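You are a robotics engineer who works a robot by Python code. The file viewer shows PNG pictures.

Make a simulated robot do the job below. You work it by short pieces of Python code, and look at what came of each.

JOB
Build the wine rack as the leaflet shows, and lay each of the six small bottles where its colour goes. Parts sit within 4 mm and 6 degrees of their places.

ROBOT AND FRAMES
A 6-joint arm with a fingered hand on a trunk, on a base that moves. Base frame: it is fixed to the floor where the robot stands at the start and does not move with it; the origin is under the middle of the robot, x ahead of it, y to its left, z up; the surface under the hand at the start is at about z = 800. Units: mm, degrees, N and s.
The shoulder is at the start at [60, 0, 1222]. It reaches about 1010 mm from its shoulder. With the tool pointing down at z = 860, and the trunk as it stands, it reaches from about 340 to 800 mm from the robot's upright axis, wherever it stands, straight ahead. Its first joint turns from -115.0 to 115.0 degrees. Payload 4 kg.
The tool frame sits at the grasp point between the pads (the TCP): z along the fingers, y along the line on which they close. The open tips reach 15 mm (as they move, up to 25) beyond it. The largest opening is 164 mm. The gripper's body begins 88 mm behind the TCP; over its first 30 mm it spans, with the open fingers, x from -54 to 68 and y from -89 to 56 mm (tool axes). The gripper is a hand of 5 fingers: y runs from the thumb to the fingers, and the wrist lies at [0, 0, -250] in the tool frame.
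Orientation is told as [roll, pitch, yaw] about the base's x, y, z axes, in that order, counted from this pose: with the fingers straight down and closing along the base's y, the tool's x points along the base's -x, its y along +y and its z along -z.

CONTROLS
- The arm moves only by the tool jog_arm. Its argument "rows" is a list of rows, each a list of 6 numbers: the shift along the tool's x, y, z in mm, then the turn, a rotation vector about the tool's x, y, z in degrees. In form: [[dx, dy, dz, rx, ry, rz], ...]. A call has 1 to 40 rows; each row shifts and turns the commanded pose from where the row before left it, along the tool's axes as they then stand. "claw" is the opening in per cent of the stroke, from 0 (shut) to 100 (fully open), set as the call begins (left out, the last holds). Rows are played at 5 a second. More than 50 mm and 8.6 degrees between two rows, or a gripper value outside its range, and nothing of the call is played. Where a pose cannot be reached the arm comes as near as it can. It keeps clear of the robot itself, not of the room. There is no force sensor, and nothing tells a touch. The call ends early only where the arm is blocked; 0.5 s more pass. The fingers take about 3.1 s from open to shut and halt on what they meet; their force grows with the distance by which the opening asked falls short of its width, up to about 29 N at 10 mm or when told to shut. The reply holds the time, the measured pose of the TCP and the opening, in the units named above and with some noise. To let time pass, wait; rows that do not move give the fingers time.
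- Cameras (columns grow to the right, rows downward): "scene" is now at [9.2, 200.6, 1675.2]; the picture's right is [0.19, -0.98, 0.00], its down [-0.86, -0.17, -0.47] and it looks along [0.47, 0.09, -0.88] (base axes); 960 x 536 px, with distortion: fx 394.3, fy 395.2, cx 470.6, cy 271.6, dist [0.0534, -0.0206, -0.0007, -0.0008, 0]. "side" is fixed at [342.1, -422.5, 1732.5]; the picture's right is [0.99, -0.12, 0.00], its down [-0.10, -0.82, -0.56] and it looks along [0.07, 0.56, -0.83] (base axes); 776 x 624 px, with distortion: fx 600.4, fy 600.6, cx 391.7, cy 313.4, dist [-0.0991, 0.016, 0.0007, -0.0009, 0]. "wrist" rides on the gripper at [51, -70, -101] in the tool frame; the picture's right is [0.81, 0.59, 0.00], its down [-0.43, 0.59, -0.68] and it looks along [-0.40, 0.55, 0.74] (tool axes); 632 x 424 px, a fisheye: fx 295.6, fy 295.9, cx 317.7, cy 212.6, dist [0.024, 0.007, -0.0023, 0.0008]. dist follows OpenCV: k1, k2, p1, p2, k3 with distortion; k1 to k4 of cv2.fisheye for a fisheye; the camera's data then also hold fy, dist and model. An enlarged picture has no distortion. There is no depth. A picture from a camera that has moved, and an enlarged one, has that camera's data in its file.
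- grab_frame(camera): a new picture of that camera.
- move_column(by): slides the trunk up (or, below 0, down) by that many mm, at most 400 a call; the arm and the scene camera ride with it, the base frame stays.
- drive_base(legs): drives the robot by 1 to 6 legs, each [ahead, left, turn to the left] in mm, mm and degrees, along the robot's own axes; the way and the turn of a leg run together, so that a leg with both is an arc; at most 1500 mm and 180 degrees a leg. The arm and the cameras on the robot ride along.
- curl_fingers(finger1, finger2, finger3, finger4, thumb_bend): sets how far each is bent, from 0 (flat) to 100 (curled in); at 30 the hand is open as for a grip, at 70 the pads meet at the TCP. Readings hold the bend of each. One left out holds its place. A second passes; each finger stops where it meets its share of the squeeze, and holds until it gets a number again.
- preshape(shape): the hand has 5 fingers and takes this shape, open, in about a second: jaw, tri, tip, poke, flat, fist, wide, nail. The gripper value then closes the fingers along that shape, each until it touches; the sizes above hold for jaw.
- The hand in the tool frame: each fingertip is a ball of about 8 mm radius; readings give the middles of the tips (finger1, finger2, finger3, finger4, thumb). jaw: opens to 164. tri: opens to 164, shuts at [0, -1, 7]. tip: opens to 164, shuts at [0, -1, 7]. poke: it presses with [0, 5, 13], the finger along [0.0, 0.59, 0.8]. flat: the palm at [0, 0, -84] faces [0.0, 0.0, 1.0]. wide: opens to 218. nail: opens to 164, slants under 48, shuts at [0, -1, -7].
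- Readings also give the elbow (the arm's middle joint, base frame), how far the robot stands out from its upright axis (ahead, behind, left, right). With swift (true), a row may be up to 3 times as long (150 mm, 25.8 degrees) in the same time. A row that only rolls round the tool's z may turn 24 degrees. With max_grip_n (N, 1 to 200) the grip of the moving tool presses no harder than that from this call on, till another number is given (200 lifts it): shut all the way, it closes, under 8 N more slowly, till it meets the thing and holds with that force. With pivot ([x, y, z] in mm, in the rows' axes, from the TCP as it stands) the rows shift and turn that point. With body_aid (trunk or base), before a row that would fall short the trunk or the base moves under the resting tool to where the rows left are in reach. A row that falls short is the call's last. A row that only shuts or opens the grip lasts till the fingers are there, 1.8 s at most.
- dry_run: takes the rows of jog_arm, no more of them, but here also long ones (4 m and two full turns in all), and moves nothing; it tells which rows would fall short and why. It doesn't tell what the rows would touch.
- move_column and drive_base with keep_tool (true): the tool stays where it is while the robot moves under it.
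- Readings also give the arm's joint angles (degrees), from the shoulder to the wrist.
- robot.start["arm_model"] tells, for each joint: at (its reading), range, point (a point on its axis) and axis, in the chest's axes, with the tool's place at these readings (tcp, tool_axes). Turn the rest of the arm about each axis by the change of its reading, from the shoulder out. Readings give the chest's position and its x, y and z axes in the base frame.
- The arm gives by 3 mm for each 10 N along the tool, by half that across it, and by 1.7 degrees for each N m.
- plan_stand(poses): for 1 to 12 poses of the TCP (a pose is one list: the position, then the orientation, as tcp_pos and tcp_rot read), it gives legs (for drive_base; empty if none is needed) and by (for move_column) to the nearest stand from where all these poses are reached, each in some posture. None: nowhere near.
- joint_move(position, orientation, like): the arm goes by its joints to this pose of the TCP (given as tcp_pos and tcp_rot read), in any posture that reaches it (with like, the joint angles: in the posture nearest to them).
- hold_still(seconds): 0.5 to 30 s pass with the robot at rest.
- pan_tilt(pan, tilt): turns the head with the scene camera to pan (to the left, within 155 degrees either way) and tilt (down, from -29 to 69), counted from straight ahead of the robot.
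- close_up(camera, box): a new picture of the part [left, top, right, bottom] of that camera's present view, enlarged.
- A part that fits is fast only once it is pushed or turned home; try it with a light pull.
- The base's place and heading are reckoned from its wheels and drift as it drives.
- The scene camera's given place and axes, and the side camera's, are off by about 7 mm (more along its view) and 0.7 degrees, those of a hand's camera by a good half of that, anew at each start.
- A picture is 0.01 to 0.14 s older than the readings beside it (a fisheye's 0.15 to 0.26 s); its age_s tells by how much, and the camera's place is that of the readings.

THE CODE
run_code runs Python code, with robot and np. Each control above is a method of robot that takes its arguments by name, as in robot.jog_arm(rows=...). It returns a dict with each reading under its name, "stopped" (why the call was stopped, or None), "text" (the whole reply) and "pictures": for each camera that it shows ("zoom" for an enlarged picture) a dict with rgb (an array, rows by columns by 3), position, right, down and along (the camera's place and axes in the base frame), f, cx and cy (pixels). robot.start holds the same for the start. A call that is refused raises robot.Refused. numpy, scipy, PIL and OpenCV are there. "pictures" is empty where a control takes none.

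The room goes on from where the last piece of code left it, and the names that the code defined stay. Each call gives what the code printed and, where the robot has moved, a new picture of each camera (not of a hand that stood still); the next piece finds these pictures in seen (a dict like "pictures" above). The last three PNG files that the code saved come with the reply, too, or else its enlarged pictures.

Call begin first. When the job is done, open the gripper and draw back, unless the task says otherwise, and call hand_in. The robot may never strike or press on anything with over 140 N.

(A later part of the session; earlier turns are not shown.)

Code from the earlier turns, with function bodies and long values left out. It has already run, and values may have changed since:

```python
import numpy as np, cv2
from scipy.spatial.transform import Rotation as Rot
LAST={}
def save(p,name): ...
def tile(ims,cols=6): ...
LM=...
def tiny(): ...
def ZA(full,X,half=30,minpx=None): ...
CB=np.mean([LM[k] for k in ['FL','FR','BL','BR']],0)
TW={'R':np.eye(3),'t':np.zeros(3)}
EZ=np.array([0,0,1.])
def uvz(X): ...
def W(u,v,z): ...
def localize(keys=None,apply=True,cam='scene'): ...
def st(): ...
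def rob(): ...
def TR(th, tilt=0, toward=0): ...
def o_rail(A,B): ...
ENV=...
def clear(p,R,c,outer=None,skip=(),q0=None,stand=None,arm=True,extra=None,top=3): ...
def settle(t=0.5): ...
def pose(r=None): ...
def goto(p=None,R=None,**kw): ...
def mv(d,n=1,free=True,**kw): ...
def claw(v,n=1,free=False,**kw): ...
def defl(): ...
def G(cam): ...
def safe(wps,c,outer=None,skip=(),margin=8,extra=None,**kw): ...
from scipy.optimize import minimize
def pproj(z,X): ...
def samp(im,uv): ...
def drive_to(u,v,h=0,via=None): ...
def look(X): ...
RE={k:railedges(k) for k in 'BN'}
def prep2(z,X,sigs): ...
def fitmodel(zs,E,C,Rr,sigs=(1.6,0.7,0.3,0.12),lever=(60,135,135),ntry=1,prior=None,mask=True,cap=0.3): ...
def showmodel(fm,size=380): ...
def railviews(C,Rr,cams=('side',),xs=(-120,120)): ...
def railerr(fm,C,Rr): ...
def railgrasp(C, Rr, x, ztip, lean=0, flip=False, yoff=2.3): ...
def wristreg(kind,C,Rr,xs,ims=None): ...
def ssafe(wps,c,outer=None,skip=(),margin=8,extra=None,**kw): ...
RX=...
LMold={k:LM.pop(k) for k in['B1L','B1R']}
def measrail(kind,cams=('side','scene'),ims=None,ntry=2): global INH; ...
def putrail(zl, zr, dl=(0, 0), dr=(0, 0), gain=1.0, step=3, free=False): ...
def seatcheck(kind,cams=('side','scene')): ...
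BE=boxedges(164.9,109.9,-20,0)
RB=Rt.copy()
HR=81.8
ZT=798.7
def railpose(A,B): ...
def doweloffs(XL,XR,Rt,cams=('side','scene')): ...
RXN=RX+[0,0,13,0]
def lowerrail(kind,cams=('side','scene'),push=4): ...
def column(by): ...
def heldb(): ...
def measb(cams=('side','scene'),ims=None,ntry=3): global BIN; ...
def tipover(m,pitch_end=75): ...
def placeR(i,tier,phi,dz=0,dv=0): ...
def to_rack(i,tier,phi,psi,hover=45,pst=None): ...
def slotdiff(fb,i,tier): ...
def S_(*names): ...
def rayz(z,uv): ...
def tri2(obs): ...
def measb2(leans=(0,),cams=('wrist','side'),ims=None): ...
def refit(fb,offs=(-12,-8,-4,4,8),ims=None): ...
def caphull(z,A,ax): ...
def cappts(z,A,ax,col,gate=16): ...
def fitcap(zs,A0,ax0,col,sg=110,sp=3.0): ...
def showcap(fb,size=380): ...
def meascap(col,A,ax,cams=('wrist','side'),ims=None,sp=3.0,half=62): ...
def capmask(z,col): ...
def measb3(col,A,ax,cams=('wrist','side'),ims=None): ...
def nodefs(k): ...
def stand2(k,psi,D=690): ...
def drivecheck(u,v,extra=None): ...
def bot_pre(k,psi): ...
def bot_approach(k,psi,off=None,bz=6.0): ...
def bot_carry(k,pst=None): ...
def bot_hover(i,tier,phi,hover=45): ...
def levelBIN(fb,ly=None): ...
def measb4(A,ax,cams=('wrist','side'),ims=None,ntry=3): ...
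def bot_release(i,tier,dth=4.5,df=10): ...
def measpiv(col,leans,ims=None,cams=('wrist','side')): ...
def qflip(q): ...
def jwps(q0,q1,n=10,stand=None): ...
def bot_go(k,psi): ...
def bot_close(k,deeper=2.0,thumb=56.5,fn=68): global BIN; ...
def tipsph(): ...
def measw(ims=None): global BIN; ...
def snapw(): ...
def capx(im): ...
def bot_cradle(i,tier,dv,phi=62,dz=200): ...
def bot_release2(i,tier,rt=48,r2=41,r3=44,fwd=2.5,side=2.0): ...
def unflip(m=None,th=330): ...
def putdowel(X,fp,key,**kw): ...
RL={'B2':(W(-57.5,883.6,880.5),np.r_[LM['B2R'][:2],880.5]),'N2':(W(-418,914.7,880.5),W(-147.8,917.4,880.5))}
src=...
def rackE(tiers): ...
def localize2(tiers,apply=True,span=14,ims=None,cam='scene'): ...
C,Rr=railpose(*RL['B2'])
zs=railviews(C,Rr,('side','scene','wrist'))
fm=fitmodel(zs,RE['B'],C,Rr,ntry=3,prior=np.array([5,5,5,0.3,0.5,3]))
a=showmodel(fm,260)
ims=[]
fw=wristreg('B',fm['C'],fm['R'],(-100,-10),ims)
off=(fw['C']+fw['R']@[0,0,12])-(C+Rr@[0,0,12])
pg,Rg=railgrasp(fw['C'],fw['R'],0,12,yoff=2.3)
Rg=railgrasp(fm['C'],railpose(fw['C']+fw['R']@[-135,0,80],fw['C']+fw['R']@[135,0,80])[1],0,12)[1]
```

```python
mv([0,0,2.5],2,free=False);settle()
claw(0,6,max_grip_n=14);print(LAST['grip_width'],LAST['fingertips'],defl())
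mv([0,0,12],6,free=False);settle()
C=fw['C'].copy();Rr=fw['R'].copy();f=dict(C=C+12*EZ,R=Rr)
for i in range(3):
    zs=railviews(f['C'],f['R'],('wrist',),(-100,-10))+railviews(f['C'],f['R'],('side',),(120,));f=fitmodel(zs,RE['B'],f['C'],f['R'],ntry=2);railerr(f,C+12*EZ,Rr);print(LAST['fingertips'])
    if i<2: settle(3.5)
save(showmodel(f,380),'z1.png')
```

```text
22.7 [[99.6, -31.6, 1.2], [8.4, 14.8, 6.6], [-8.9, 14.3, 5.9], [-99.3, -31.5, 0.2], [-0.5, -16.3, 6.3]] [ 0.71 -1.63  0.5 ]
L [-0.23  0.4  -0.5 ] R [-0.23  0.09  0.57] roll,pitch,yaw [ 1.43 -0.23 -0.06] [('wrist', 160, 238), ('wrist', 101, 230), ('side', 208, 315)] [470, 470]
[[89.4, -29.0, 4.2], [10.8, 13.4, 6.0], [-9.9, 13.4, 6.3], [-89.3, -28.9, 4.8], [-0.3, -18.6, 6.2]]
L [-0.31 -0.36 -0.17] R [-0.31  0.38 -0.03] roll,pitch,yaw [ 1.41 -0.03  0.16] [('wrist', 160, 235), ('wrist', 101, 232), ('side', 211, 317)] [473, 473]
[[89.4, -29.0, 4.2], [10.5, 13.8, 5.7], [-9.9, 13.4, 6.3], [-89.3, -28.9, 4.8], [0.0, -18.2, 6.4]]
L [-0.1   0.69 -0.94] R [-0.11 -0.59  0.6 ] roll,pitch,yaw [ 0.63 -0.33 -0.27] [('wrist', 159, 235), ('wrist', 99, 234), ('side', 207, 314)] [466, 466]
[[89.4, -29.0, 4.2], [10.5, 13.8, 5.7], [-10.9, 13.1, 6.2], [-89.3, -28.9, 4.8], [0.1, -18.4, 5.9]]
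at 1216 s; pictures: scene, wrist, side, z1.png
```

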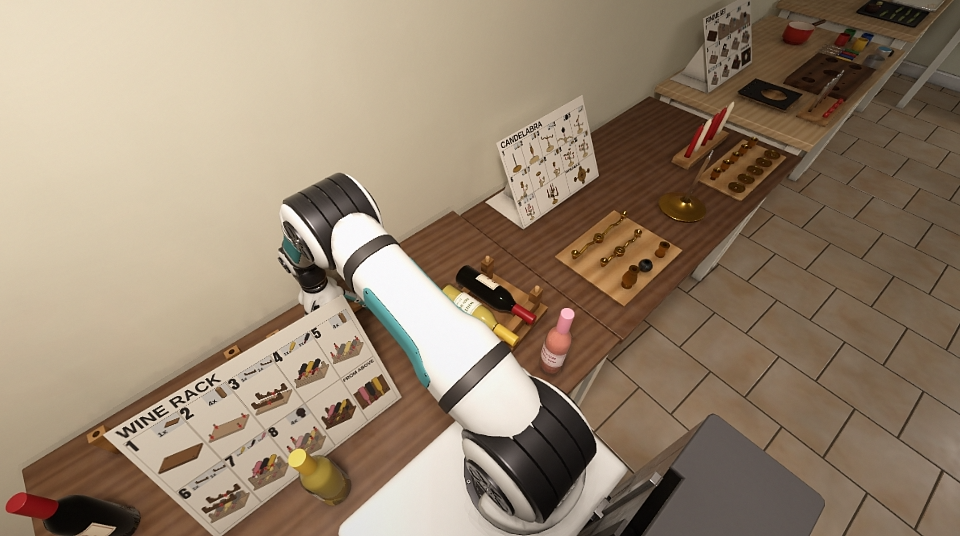

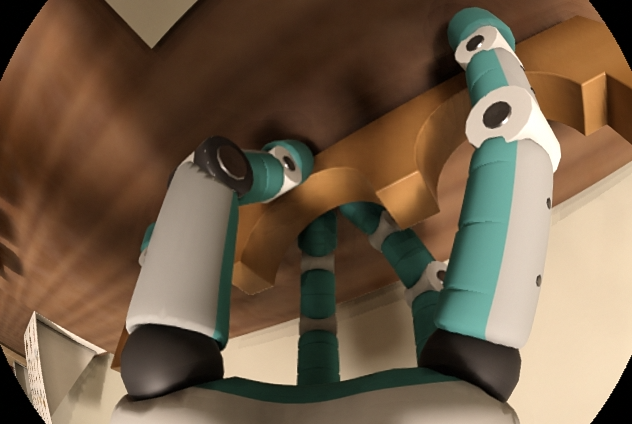

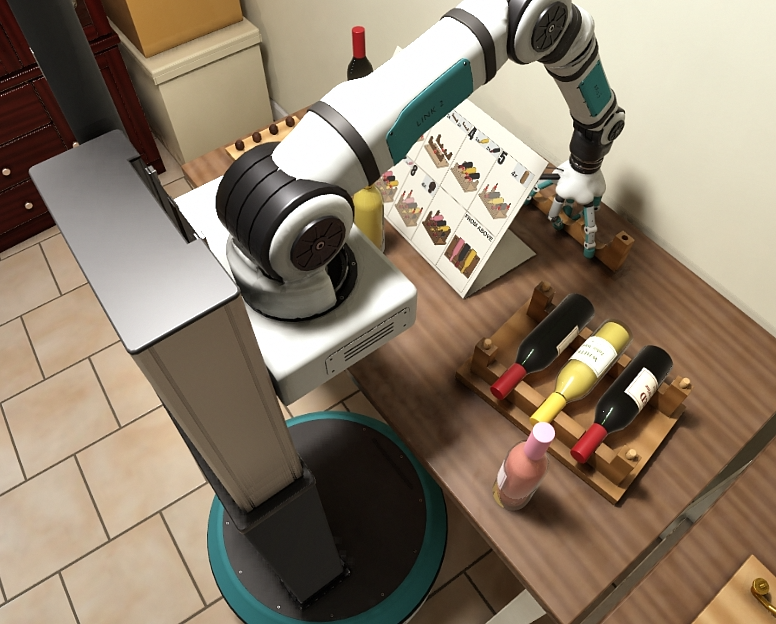

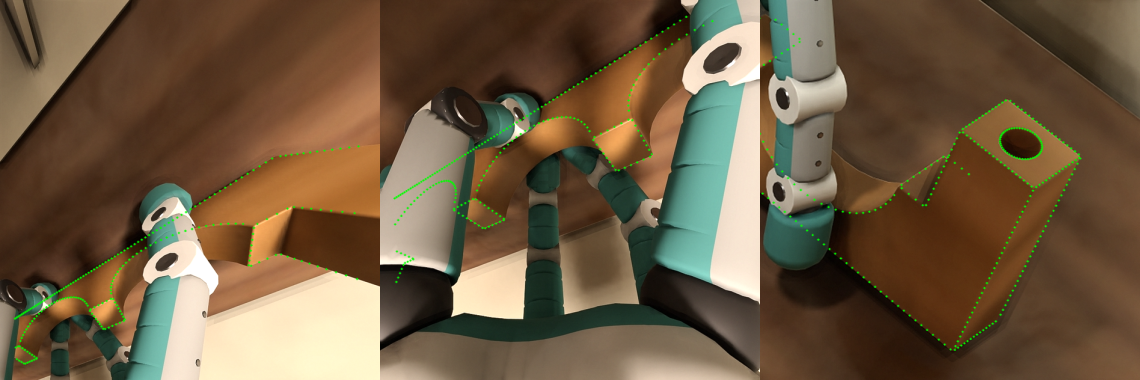

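```python
del ENV['B2'];LMold['B2R']=LM.pop('B2R')
p,R=pose();INH=(R.T@(f['C']-p),R.T@f['R']);print(INH[0])
Ct,Rt=railpose(np.array(LM['BL'])+HR*EZ,np.array(LM['BR'])+HR*EZ);Rg=Rt@np.diag([-1,1,-1.]);print(uvz(Ct))
ssafe([(p+[0,0,60],R),(W(320,870,960),R),(W(330,770,1110),Rg)],15,110,extra=RX,margin=8)
drivecheck(110,0,extra=RX);drive_to(110,0);column(-45);look(Ct);localize2(['BN'])
DO=doweloffs(np.array(LM['BL']),np.array(LM['BR']),Rt)
pt=Ct+[0,0,45]-Rg@INH[0]
ssafe([(np.r_[pt[:2],1060],Rg),(pt,Rg)],15,110,extra=RX,margin=8);settle();st()
ims=[];fm,e,rv=measrail('B',ims=ims,ntry=4);save(tile(ims,1),'z1.png')
```

```text
[ 0.21 -1.98 16.57]
[341.49 684.74 902.59]
path [(23.3, 'leaflet', 'cam'), (31.8, 'table', 'held'), (60.2, 'N2', 'held'), (83.0, 'wall', 'wrist')] ikerr 0.0 qmin [ -3.  27.  77.  -0.  40. -33.] qmax [24. 63. 97.  0. 55.  3.]
drive clearance (84.9, 'leaflet', 'held')
robot (array([107.09,  -3.22]), np.float64(-0.07505546465352353)) None
localize2 scene rack seen at [ 1.59 -1.92] rot -0.24 [415, 163, 48, 93] [484, 418, 380, 405] [721, 721, 721, 721]
dowel [ 0.26  1.18 -0.41] 80
dowel [ 0.24  1.77 -0.68] 69
path [(29.6, 'qBL', 'held'), (29.6, 'qBR', 'held'), (46.4, 'B1', 'held'), (52.9, 's-11', 'held')] ikerr 0.0 qmin [ 20.  31.  67.  -0.  57. -32.] qmax [ 23.  53.  92.   0.  67. -29.]
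t 1234.1 tcp [766.31  47.22 964.6 ] uvz [342.26 687.26 964.6 ] rpy [  0.     0.   -50.97] w 22.1 J [20.5, 53.2, 0.0, 69.1, 0.1, 57.6, -29.5]
L [ 0.89  0.55 45.28] R [ 0.89 -0.88 46.32] roll,pitch,yaw [ 0.51 -0.22 -0.3 ] [('side', 227, 266), ('side', 177, 241), ('scene', 241, 360), ('scene', 19, 282)] [667, 667, 667, 667]
at 1234 s; pictures: scene, wrist, side, z1.png
```

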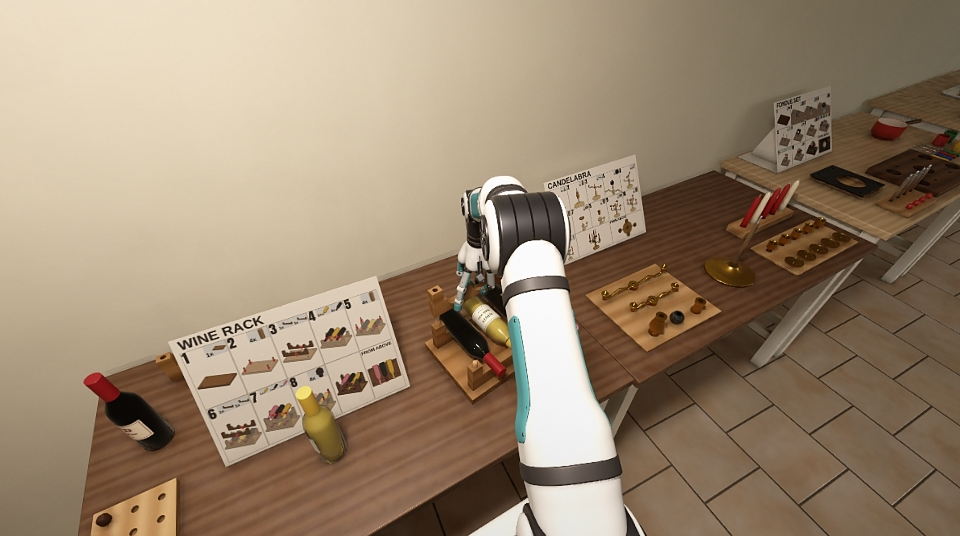

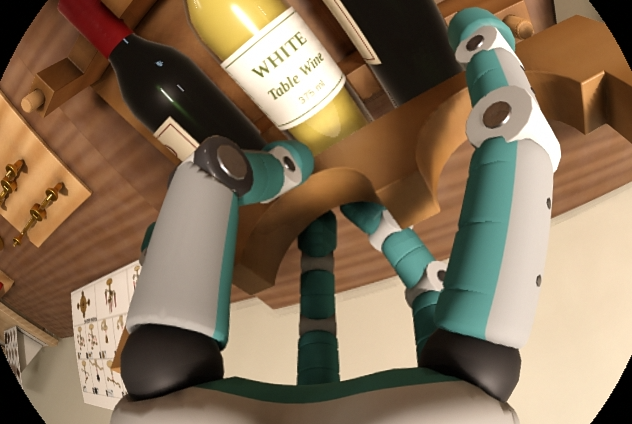

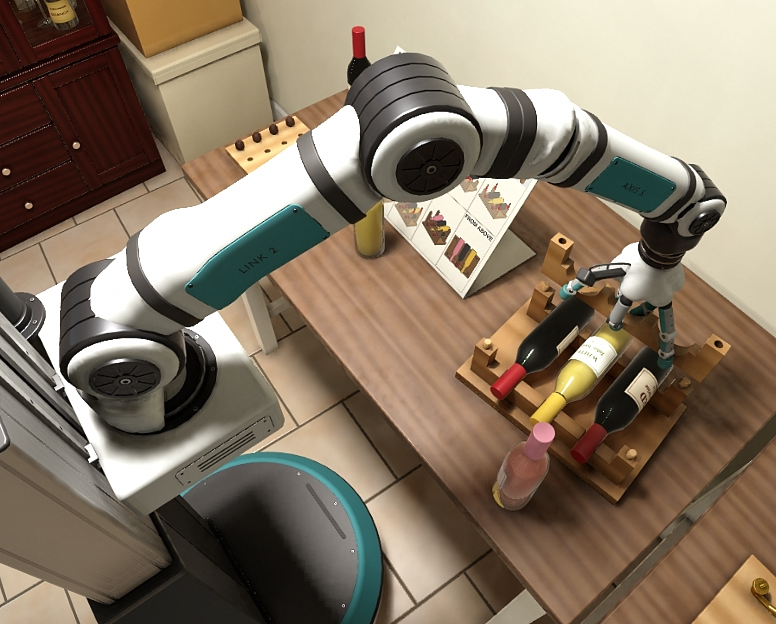

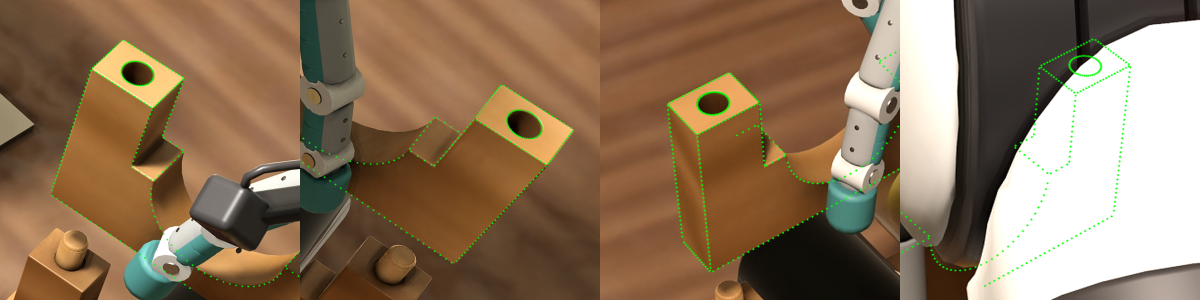

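```python
XL=np.array(LM['BL'])+Rt@(DO[0]*[1,1,0]);XR=np.array(LM['BR'])+Rt@(DO[1]*[1,1,0]);print(np.linalg.norm(XR-XL))
Ct,Rt=railpose(XL+HR*EZ,XR+HR*EZ);ims=[]
putrail(24,27,step=5);settle();fm,e,rv=measrail('B')
putrail(18,21.5,gain=0.8);settle();fm,e,rv=measrail('B',ims=ims)
save(tile(ims,1),'z1.png')
```

```text
270.1854512147665
L [-0.03  0.73 25.33] R [-0.03 -0.01 25.44] roll,pitch,yaw [-0.06 -0.02 -0.16] [('side', 220, 266), ('side', 183, 241), ('scene', 241, 360), ('scene', 14, 281)] [661, 661]
L [ 0.56  1.12 17.71] R [ 0.53  0.05 21.37] roll,pitch,yaw [ 0.02 -0.78 -0.23] [('side', 221, 266), ('side', 189, 241), ('scene', 248, 360), ('scene', 11, 281)] [671, 671]
at 1237 s; pictures: scene, wrist, side, z1.png
```

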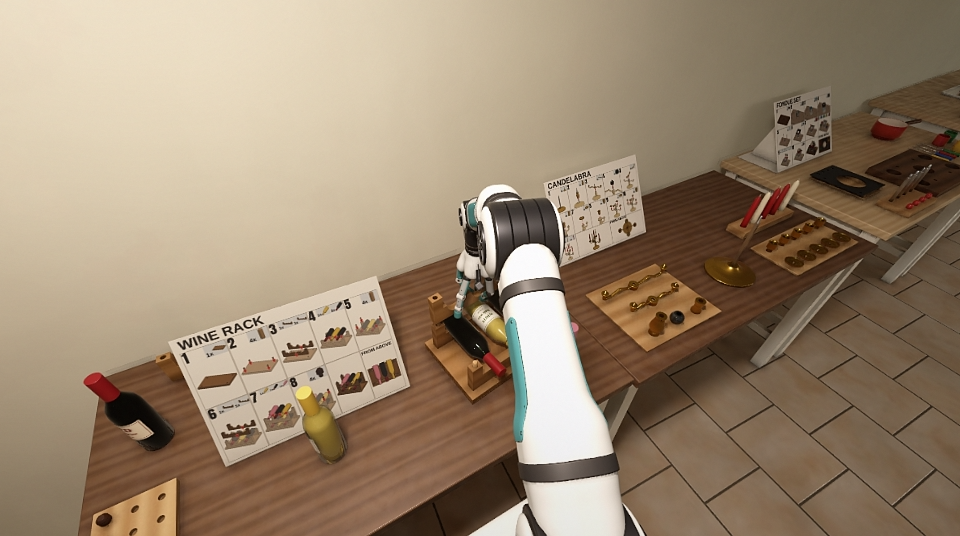

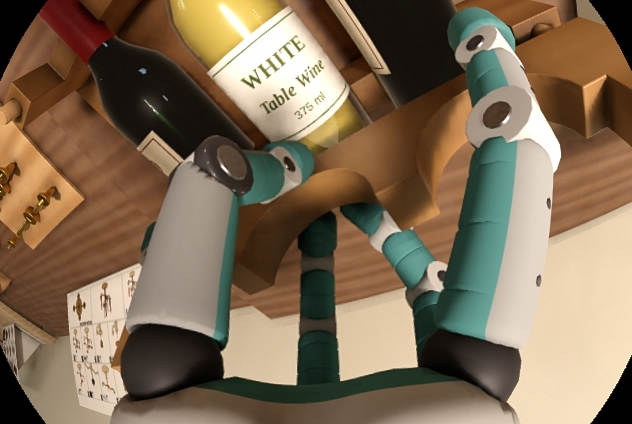

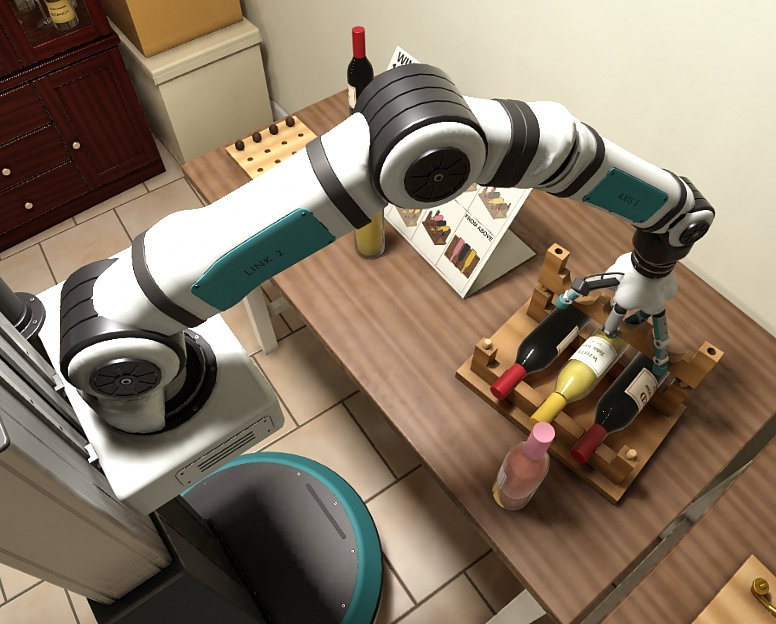

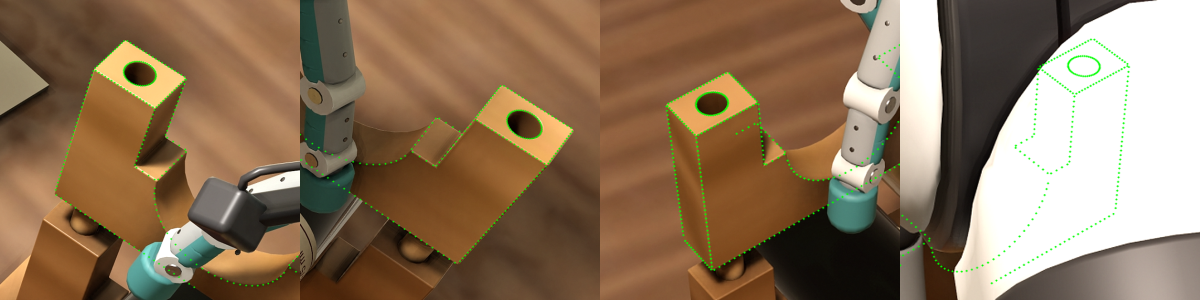

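```python
putrail(17.3,21,gain=0.8);settle();fm,e,rv=measrail('B')
if max(np.abs(e[0][:2]).max(),np.abs(e[1][:2]).max())<1.0:
    lowerrail('B');ims=[];fm,e,rv=measrail('B',ims=ims);save(tile(ims,1),'z1.png')
else: tiny()
```

```text
L [-0.21 -0.08 16.36] R [-0.27  0.07 21.89] roll,pitch,yaw [-0.53 -1.17  0.03] [('side', 221, 266), ('side', 190, 241), ('scene', 247, 359), ('scene', 12, 281)] [672, 673]
L [-0.36  0.08 10.03] R [-0.41  0.   15.54] roll,pitch,yaw [-0.5  -1.17 -0.02] [('side', 221, 266), ('side', 192, 241), ('scene', 249, 359), ('scene', 13, 281)] [676, 676]
[ 0.4   0.29 -1.16]
L [-0.04 -1.33  4.13] R [-0.09 -0.22  9.17] roll,pitch,yaw [-0.63 -1.07  0.23] [('side', 219, 266), ('side', 186, 241), ('scene', 249, 359), ('scene', 18, 281)] [674, 674]
[ 0.12 -0.25 -0.36]
L [-0.23  0.02  0.97] R [-0.23 -0.54  1.22] roll,pitch,yaw [ 0.25 -0.05 -0.12] [('side', 216, 264), ('side', 175, 241), ('scene', 247, 360), ('scene', 18, 281)] [658, 658]
[ 0.81 -0.57  3.76]
L [-0.29  0.43  0.53] R [-0.29 -0.4   0.87] roll,pitch,yaw [ 0.19 -0.07 -0.18] [('side', 219, 265), ('side', 180, 241), ('scene', 247, 360), ('scene', 16, 282)] [664, 664]
at 1244 s; pictures: scene, wrist, side, z1.png
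```

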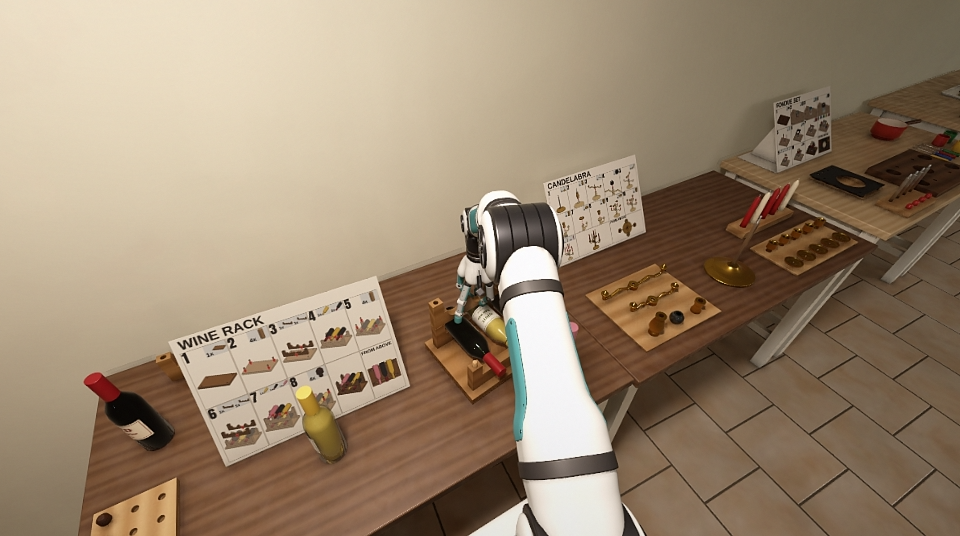

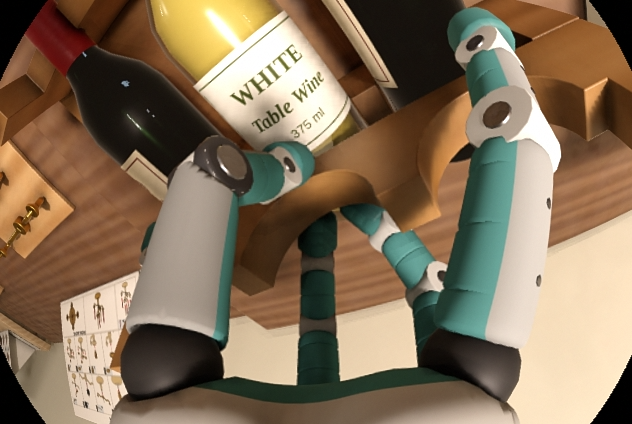

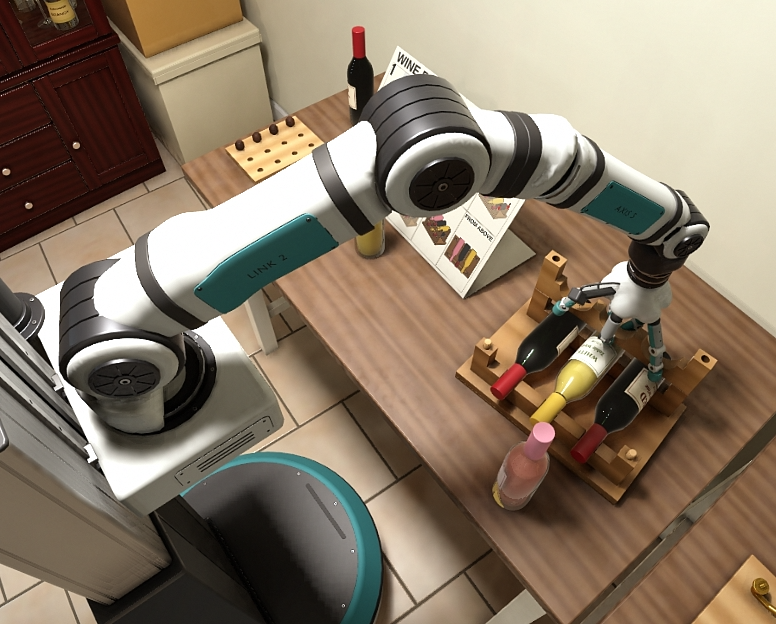

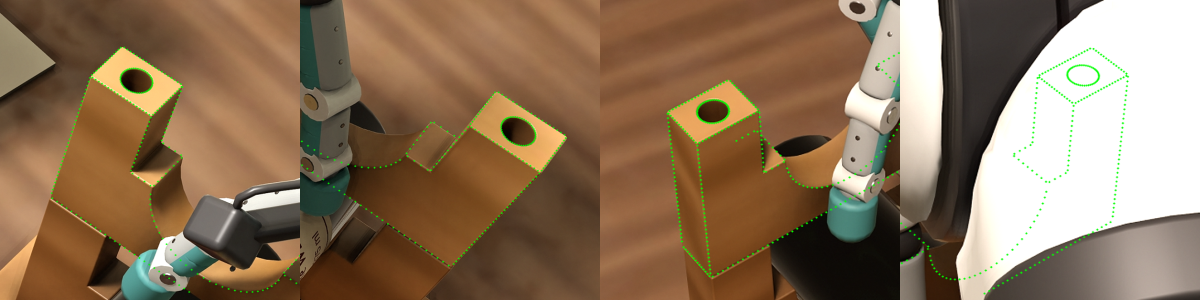

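```python
claw(26,2,max_grip_n=200);mv([0,0,12],3,free=False);mv([0,0,90],6)
ENV['B2']=o_rail(XL+HR*EZ,XR+HR*EZ);ENV.pop('qBL');ENV.pop('qBR')
safe([(np.r_[pose()[0][:2],1170],pose()[1]),(W(110,440,1190),TR(272))],26,135);settle()
fm=seatcheck('B');a=showmodel(fm,300)
LM1=dict(LM);LM.clear()
for kk,s in(('BL',-1),('BR',1)): X_=fm['C']+fm['R']@[s*135.1,0,HR];X_[2]=CB[2]+2*HR;LM[kk]=list(X_)
claw(24,2);drivecheck(-260,190);drive_to(-260,190);column(45);look(CB+[0,0,80]);localize2(['BN','B'])
C,Rr=railpose(*RL['N2']);C[2]=ZT;pg,Rg=railgrasp(C,Rr,0,22.5,yoff=2.5)
safe([(np.r_[pg[:2],1170],Rg),(pg+[0,0,120],Rg)],24,135,margin=12);settle()
ims=[a];fw=wristreg('N',C,Rr,(-110,-10),ims);off=(fw['C']+fw['R']@[0,0,22])-(C+Rr@[0,0,22]);print(uvz(off));save(tile(ims,1),'z1.png')
```

```text
path [(65.7, 'B2', 'f4tip'), (129.8, 'leaflet', 'f2'), (135.1, 's01', 'thtip'), (145.4, 's11', 'f3tip')] ikerr 0.0 qmin [ -0.  -7.  59.  -0.  65. -30.] qmax [ 20.  47. 122.   0.  79.  -2.]
L [-0.27  0.04  0.79] R [-0.27 -0.29  0.55] roll,pitch,yaw [ 0.24  0.05 -0.07] [('side', 239, 265), ('side', 209, 242), ('scene', 137, 360), ('scene', 102, 281)] [688, 686]
drive clearance (118.6, 'leaflet', 'f3')
STOPPED: stopped in leg 1: the robot was blocked (the scanner: something stands in the base's way); the commanded pose is now the measured one
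robot (array([-249.38,  189.22]), np.float64(-0.4352355521360636)) stopped in leg 1: the robot was blocked (the scanner: something stands in the base's way); the commanded pose is now the measured one
localize2 scene rack seen at [-18.7   -6.68] rot 1.26 [28, 18, 0, 2] [808, 666, 495, 555] [50, 50, 50, 49]
path [(44.9, 'wall', 'f3'), (65.5, 'leaflet', 'cam'), (71.9, 'N2', 'f4tip'), (109.5, 'red3', 'f1tip')] ikerr 0.0 qmin [-6. -3. 68. -0. 51. -1.] qmax [ -1.  57. 118.  -0.  72.   3.]
L [-1.   20.23 -6.29] R [-1.   20.46 -6.24] roll,pitch,yaw [ 0.03 -0.01  0.05] [('wrist', 46, 271), ('wrist', 31, 209)] [52, 59, 46]
[-1.21 20.32 -6.26]
at 1268 s; pictures: scene, wrist, side, z1.png
```

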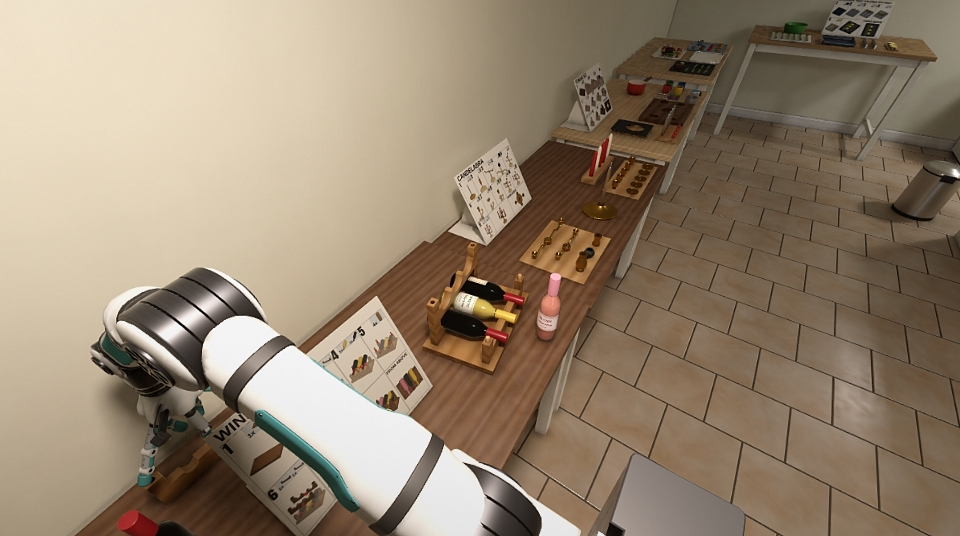

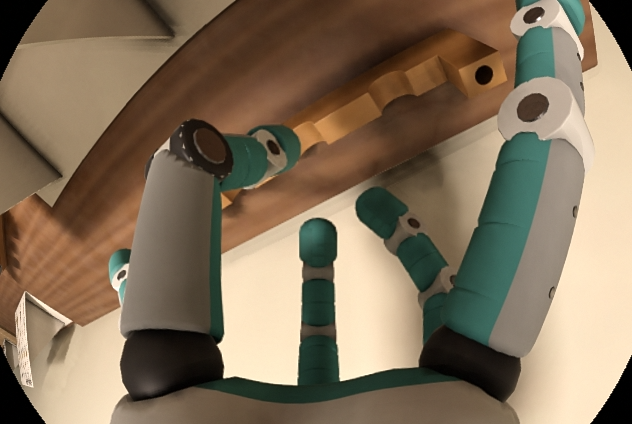

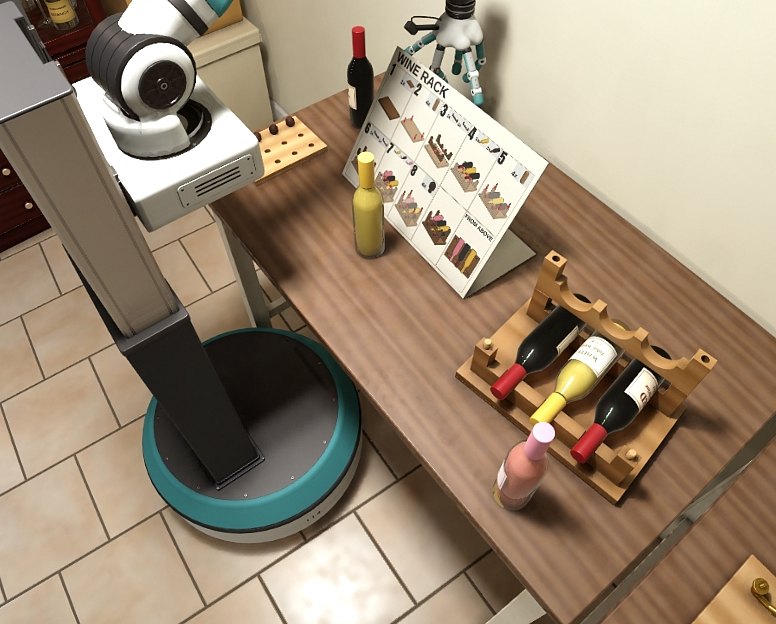

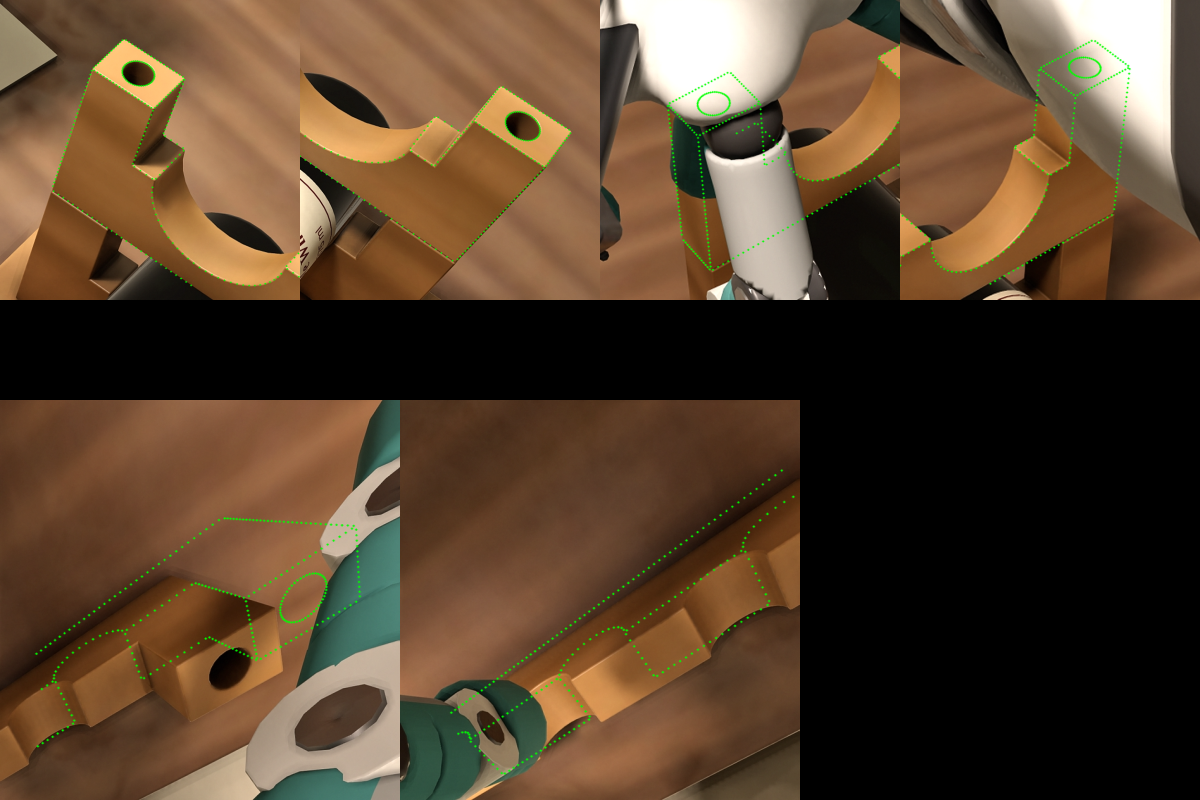

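```python
xb=W(-18.7,-6.68,0);Q=Rot.from_euler('z',1.26,degrees=True).as_matrix()
Rb=Q.T;tb=CB-Rb@(CB+xb)
TW['R']=Rb.T@TW['R'];TW['t']=Rb.T@(TW['t']-tb);print(rob())
s_=open('lib14.py').read().replace("if apply and cam=='scene':","if apply and cam=='scene' and -s>300:")
open('lib14.py','w').write(s_);exec(s_)
ims=[];localize2(['BN','B'],ims=ims);st();print(clear(*pose(),24,135)[0])
fw=wristreg('N',C,Rr,(-110,-10),ims);off=(fw['C']+fw['R']@[0,0,22])-(C+Rr@[0,0,22]);print(uvz(off));save(tile(ims,1),'z1.png')
```

```text
(array([-249.38,  189.21]), np.float64(-0.43512018681685305))
localize2 scene rack seen at [-0.81 -0.79] rot -0.19 [564, 364, 329, 274] [806, 666, 495, 554] [1533, 1533, 1533, 1533]
t 1268.2 tcp [622.21 716.15 947.75] uvz [-309.1   896.92  947.75] rpy [  0.05   0.   -57.91] w 39.9 J [-5.5, 55.9, 0.0, 73.8, 0.0, 50.1, 3.1]
[(42.3, 'leaflet', 'cam'), (65.7, 'wall', 'f3'), (77.4, 'red3', 'f1tip')]
L [-1.81  0.04  0.36] R [-1.82 -0.65  0.26] roll,pitch,yaw [ 0.17  0.02 -0.15] [('wrist', 197, 274), ('wrist', 95, 202)] [292, 292, 292]
[-1.8  -0.39  0.31]
at 1268 s; pictures: z1.png
```

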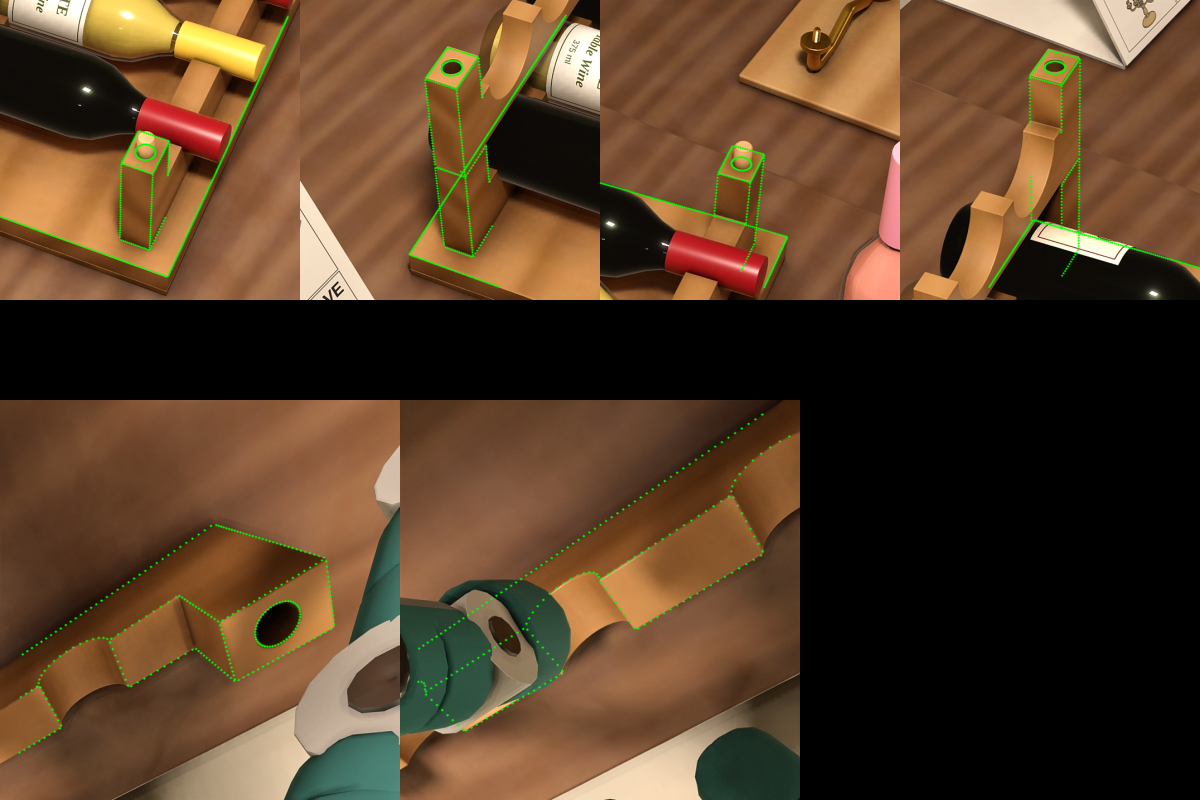

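```python
safe([(pg+off+[0,0,100],Rg),(pg+off+[0,0,45],Rg)],24,135,margin=8,step=15);settle()
fw=wristreg('N',C+off,Rr,(-100,-10));off=(fw['C']+fw['R']@[0,0,22])-(C+Rr@[0,0,22]);print(uvz(off))
goto(pg+off+[0,0,30],Rg,step=6);goto(pg+off,Rg,step=4);settle()
claw(0,6,max_grip_n=14);print(LAST['grip_width'],LAST['fingertips'],defl())
mv([0,0,15],6,free=False);settle();del ENV['N2']
f=dict(C=C+off+15*EZ,R=Rr)
for i in range(2):
    zs=railviews(f['C'],f['R'],('wrist',),(-100,-10));f=fitmodel(zs,RE['N'],f['C'],f['R'],ntry=2);railerr(f,C+off+15*EZ,Rr);print(LAST['fingertips'])
    if i<1: settle(4)
p,R=pose();INH=(R.T@(f['C']-p),R.T@f['R']);print(INH[0]);save(showmodel(f,380),'z1.png')
```

```text
path [(15.3, 'N2', 'f1tip'), (45.3, 'wall', 'f3'), (52.2, 'leaflet', 'cam'), (58.3, 'table', 'f2tip')] ikerr 0.0 qmin [-4. 59. 64. -0. 49.  3.] qmax [-3. 68. 70. -0. 52.  3.]
L [-0.91  1.71 -0.03] R [-0.92  1.02  0.78] roll,pitch,yaw [ 0.11 -0.17 -0.15] [('wrist', 174, 292), ('wrist', 133, 221)] [306, 306, 307]
[-2.8   0.92  0.68]
23.1 [[92.5, -30.3, 4.9], [9.2, 14.6, 6.3], [-8.8, 14.4, 4.9], [-95.0, -30.7, 2.8], [0.0, -18.9, 6.4]] [-0.16 -0.75  0.47]
L [ 0.97 -0.18 -0.01] R [0.96 0.07 2.36] roll,pitch,yaw [ 2.26 -0.5   0.06] [('wrist', 164, 238), ('wrist', 119, 238)] [284, 283]
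[[88.1, -29.2, 4.3], [9.6, 12.6, 5.6], [-10.0, 12.8, 4.9], [-91.0, -30.0, 4.5], [0.0, -18.9, 6.4]]
L [ 0.85 -1.57  0.73] R [ 0.84 -0.27  1.6 ] roll,pitch,yaw [ 0.81 -0.18  0.28] [('wrist', 158, 229), ('wrist', 123, 245)] [282, 282]
[[88.1, -29.2, 4.3], [11.0, 13.2, 5.9], [-10.4, 13.1, 5.5], [-91.0, -30.0, 4.5], [0.0, -18.9, 6.4]]
[-0.85 -3.15 28.08]
at 1283 s; pictures: scene, wrist, side, z1.png
```

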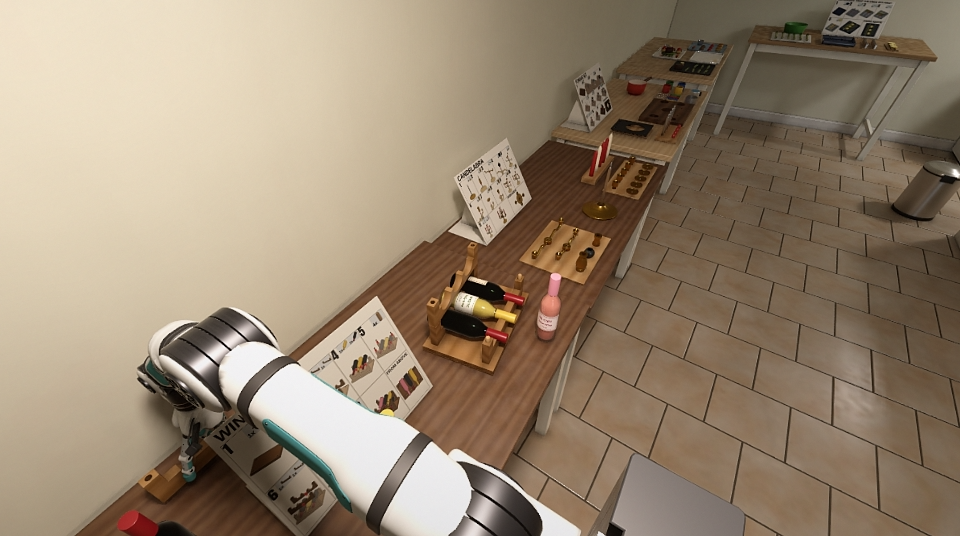

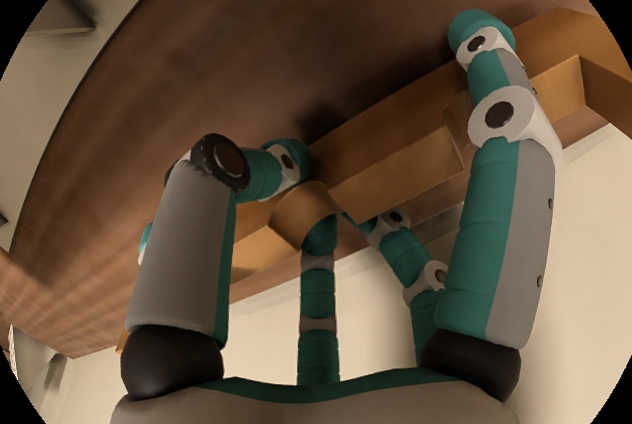

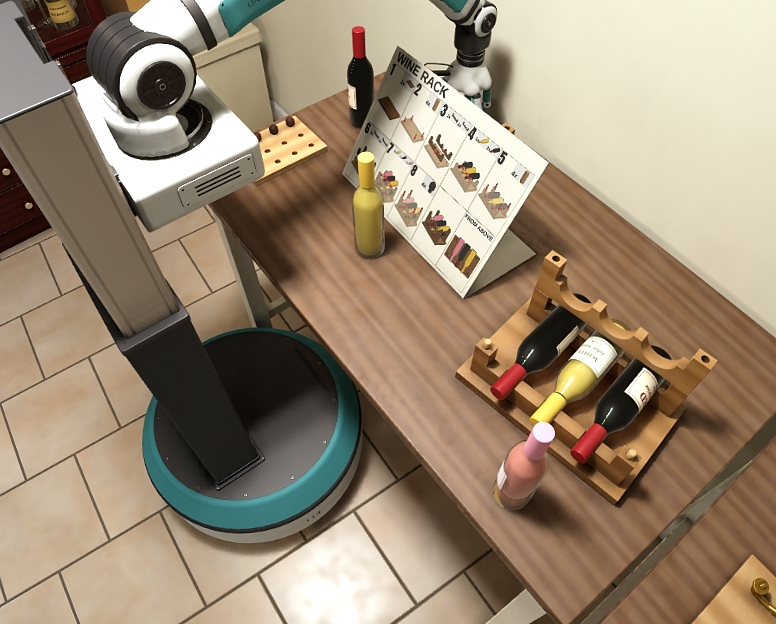

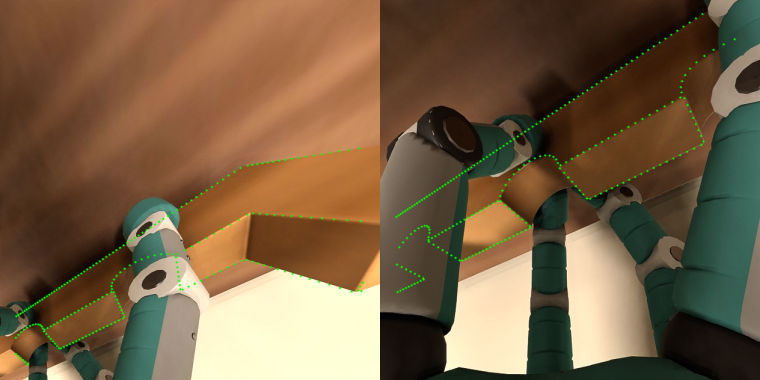

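```python
p,R=pose()
ssafe([(p+[0,0,40],R),(np.r_[p[:2],1150],R),(W(-200,670,1150),R)],15,110,extra=RXN,margin=8)
drivecheck(110,0,extra=RXN);drive_to(110,0);column(-45);look(CB+[0,0,80]);localize2(['BN','B'])
Ct,Rt=railpose(np.array(LM1['FL'])+HR*EZ,np.array(LM1['FR'])+HR*EZ)
DO=doweloffs(np.array(LM1['FL']),np.array(LM1['FR']),Rt)
XL=np.array(LM1['FL'])+Rt@(DO[0]*[1,1,0]);XR=np.array(LM1['FR'])+Rt@(DO[1]*[1,1,0]);print(np.linalg.norm(XR-XL))
Ct,Rt=railpose(XL+HR*EZ,XR+HR*EZ);Rg=Rt@np.diag([-1,1,-1.]);pt=Ct+[0,0,45]-Rg@INH[0]
print(clear(pt-[0,0,45],Rg,15,105,top=4)[0])
ssafe([(np.r_[pt[:2],1130],Rg),(pt,Rg)],15,110,extra=RXN,margin=8);settle();st()
ims=[];fm,e,rv=measrail('N',ims=ims,ntry=4);save(tile(ims,1),'z1.png')
```

```text
path [(34.9, 'table', 'held'), (39.8, 'leaflet', 'held'), (47.8, 'wall', 'wrist'), (104.2, 'red3', 'held')] ikerr 0.0 qmin [-3.  6. 63. -0. 48. -7.] qmax [  6.  69. 121.  -0.  72.   3.]
drive clearance (73.9, 'leaflet', 'f3')
robot (array([110.63,  -5.49]), np.float64(-0.541323560081107)) None
localize2 scene rack seen at [  5.41 -15.49] rot -0.12 [331, 81, 39, 48] [711, 541, 509, 407] [463, 475, 488, 500]
dowel [ 0.13  0.73 -0.58] 100
dowel [ 0.7  -0.13  0.44] 70
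270.7708597026488
[(32.0, 'N1', 'f1tip'), (32.8, 's01', 'f3tip'), (37.6, 'qFL', 'f1tip'), (38.7, 'qFR', 'f4tip')]
path [(28.1, 'qFL', 'held'), (28.1, 'qFR', 'held'), (43.1, 'N1', 'held'), (57.2, 'rose', 'th')] ikerr 0.0 qmin [  9.   7.  99.  -0.  43. -38.] qmax [ 29.  33. 119.   0.  62. -11.]
t 1303.5 tcp [640.66 -49.88 973.48] uvz [363.53 529.89 973.48] rpy [ -0.    -0.05 -51.3 ] w 22.6 J [28.9, 32.6, 0.0, 104.6, -0.1, 42.7, -37.7]
L [-0.88  0.43 43.56] R [-0.88 -0.03 41.94] roll,pitch,yaw [-0.21  0.34 -0.1 ] [('side', 45, 275), ('side', 59, 262), ('scene', 284, 381), ('scene', 18, 296)] [409, 409, 266, 409]
at 1304 s; pictures: scene, wrist, side, z1.png
```

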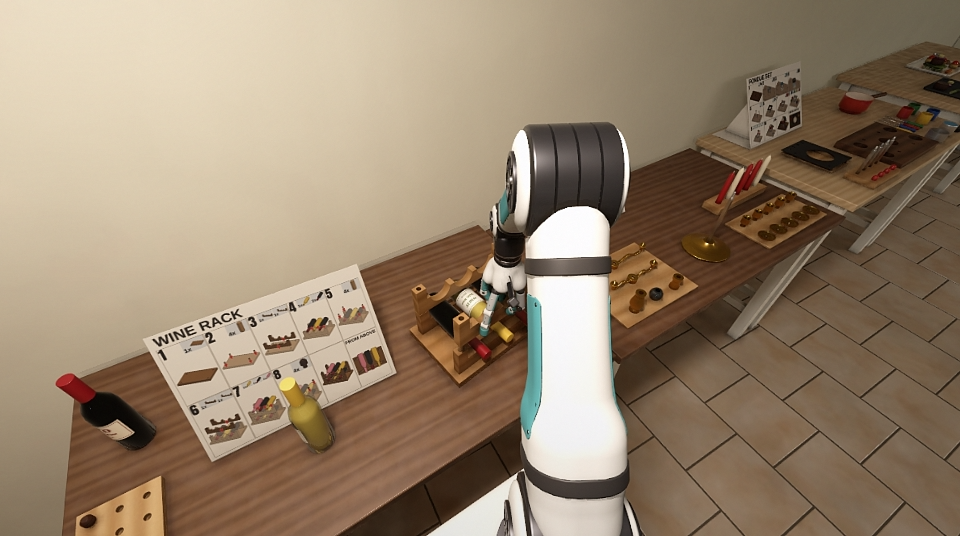

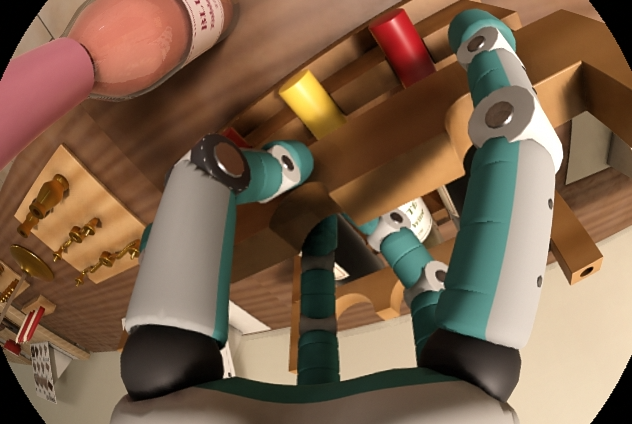

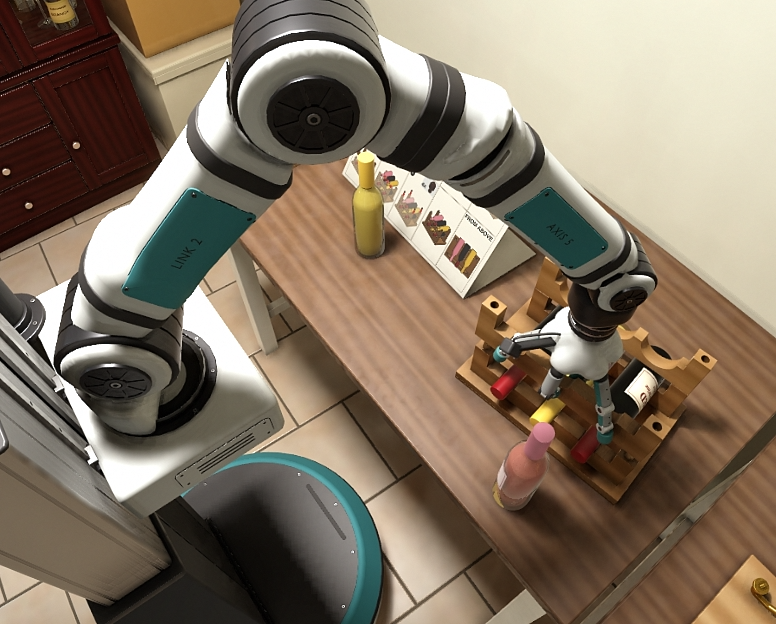

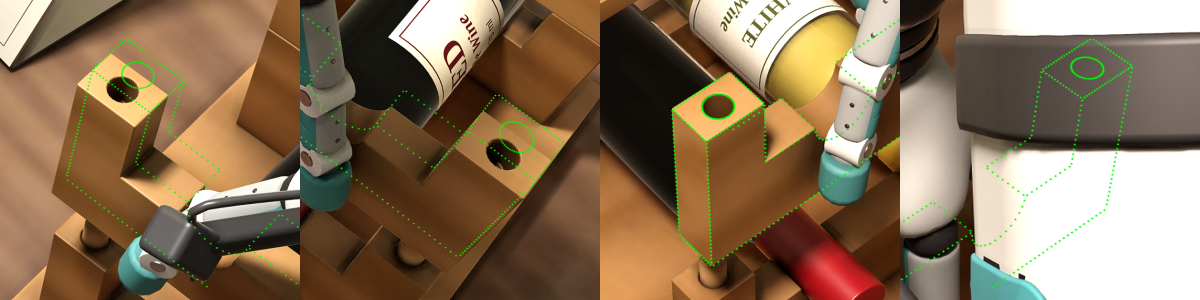

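```python
ims=[];localize2(['BN','B'],span=18,ims=ims);localize2(['BN','B'],span=3)
fm,e,rv=measrail('N',ims=ims,ntry=4);save(tile(ims,1),'z1.png')
```

```text
localize2 scene rack seen at [-1.02  9.46] rot -0.24 [525, 251, 32, 44] [705, 544, 507, 407] [853, 853, 853, 853]
localize2 scene rack seen at [ 0.05 -0.08] rot 0.01 [533, 252, 31, 43] [706, 542, 509, 405] [861, 861, 861, 861]
L [-0.85 -9.2  43.25] R [-0.85 -9.97 41.82] roll,pitch,yaw [-0.11  0.3  -0.16] [('side', 215, 274), ('side', 171, 261), ('scene', 282, 383), ('scene', 16, 296)] [686, 686, 686, 686]
at 1304 s; pictures: z1.png
```

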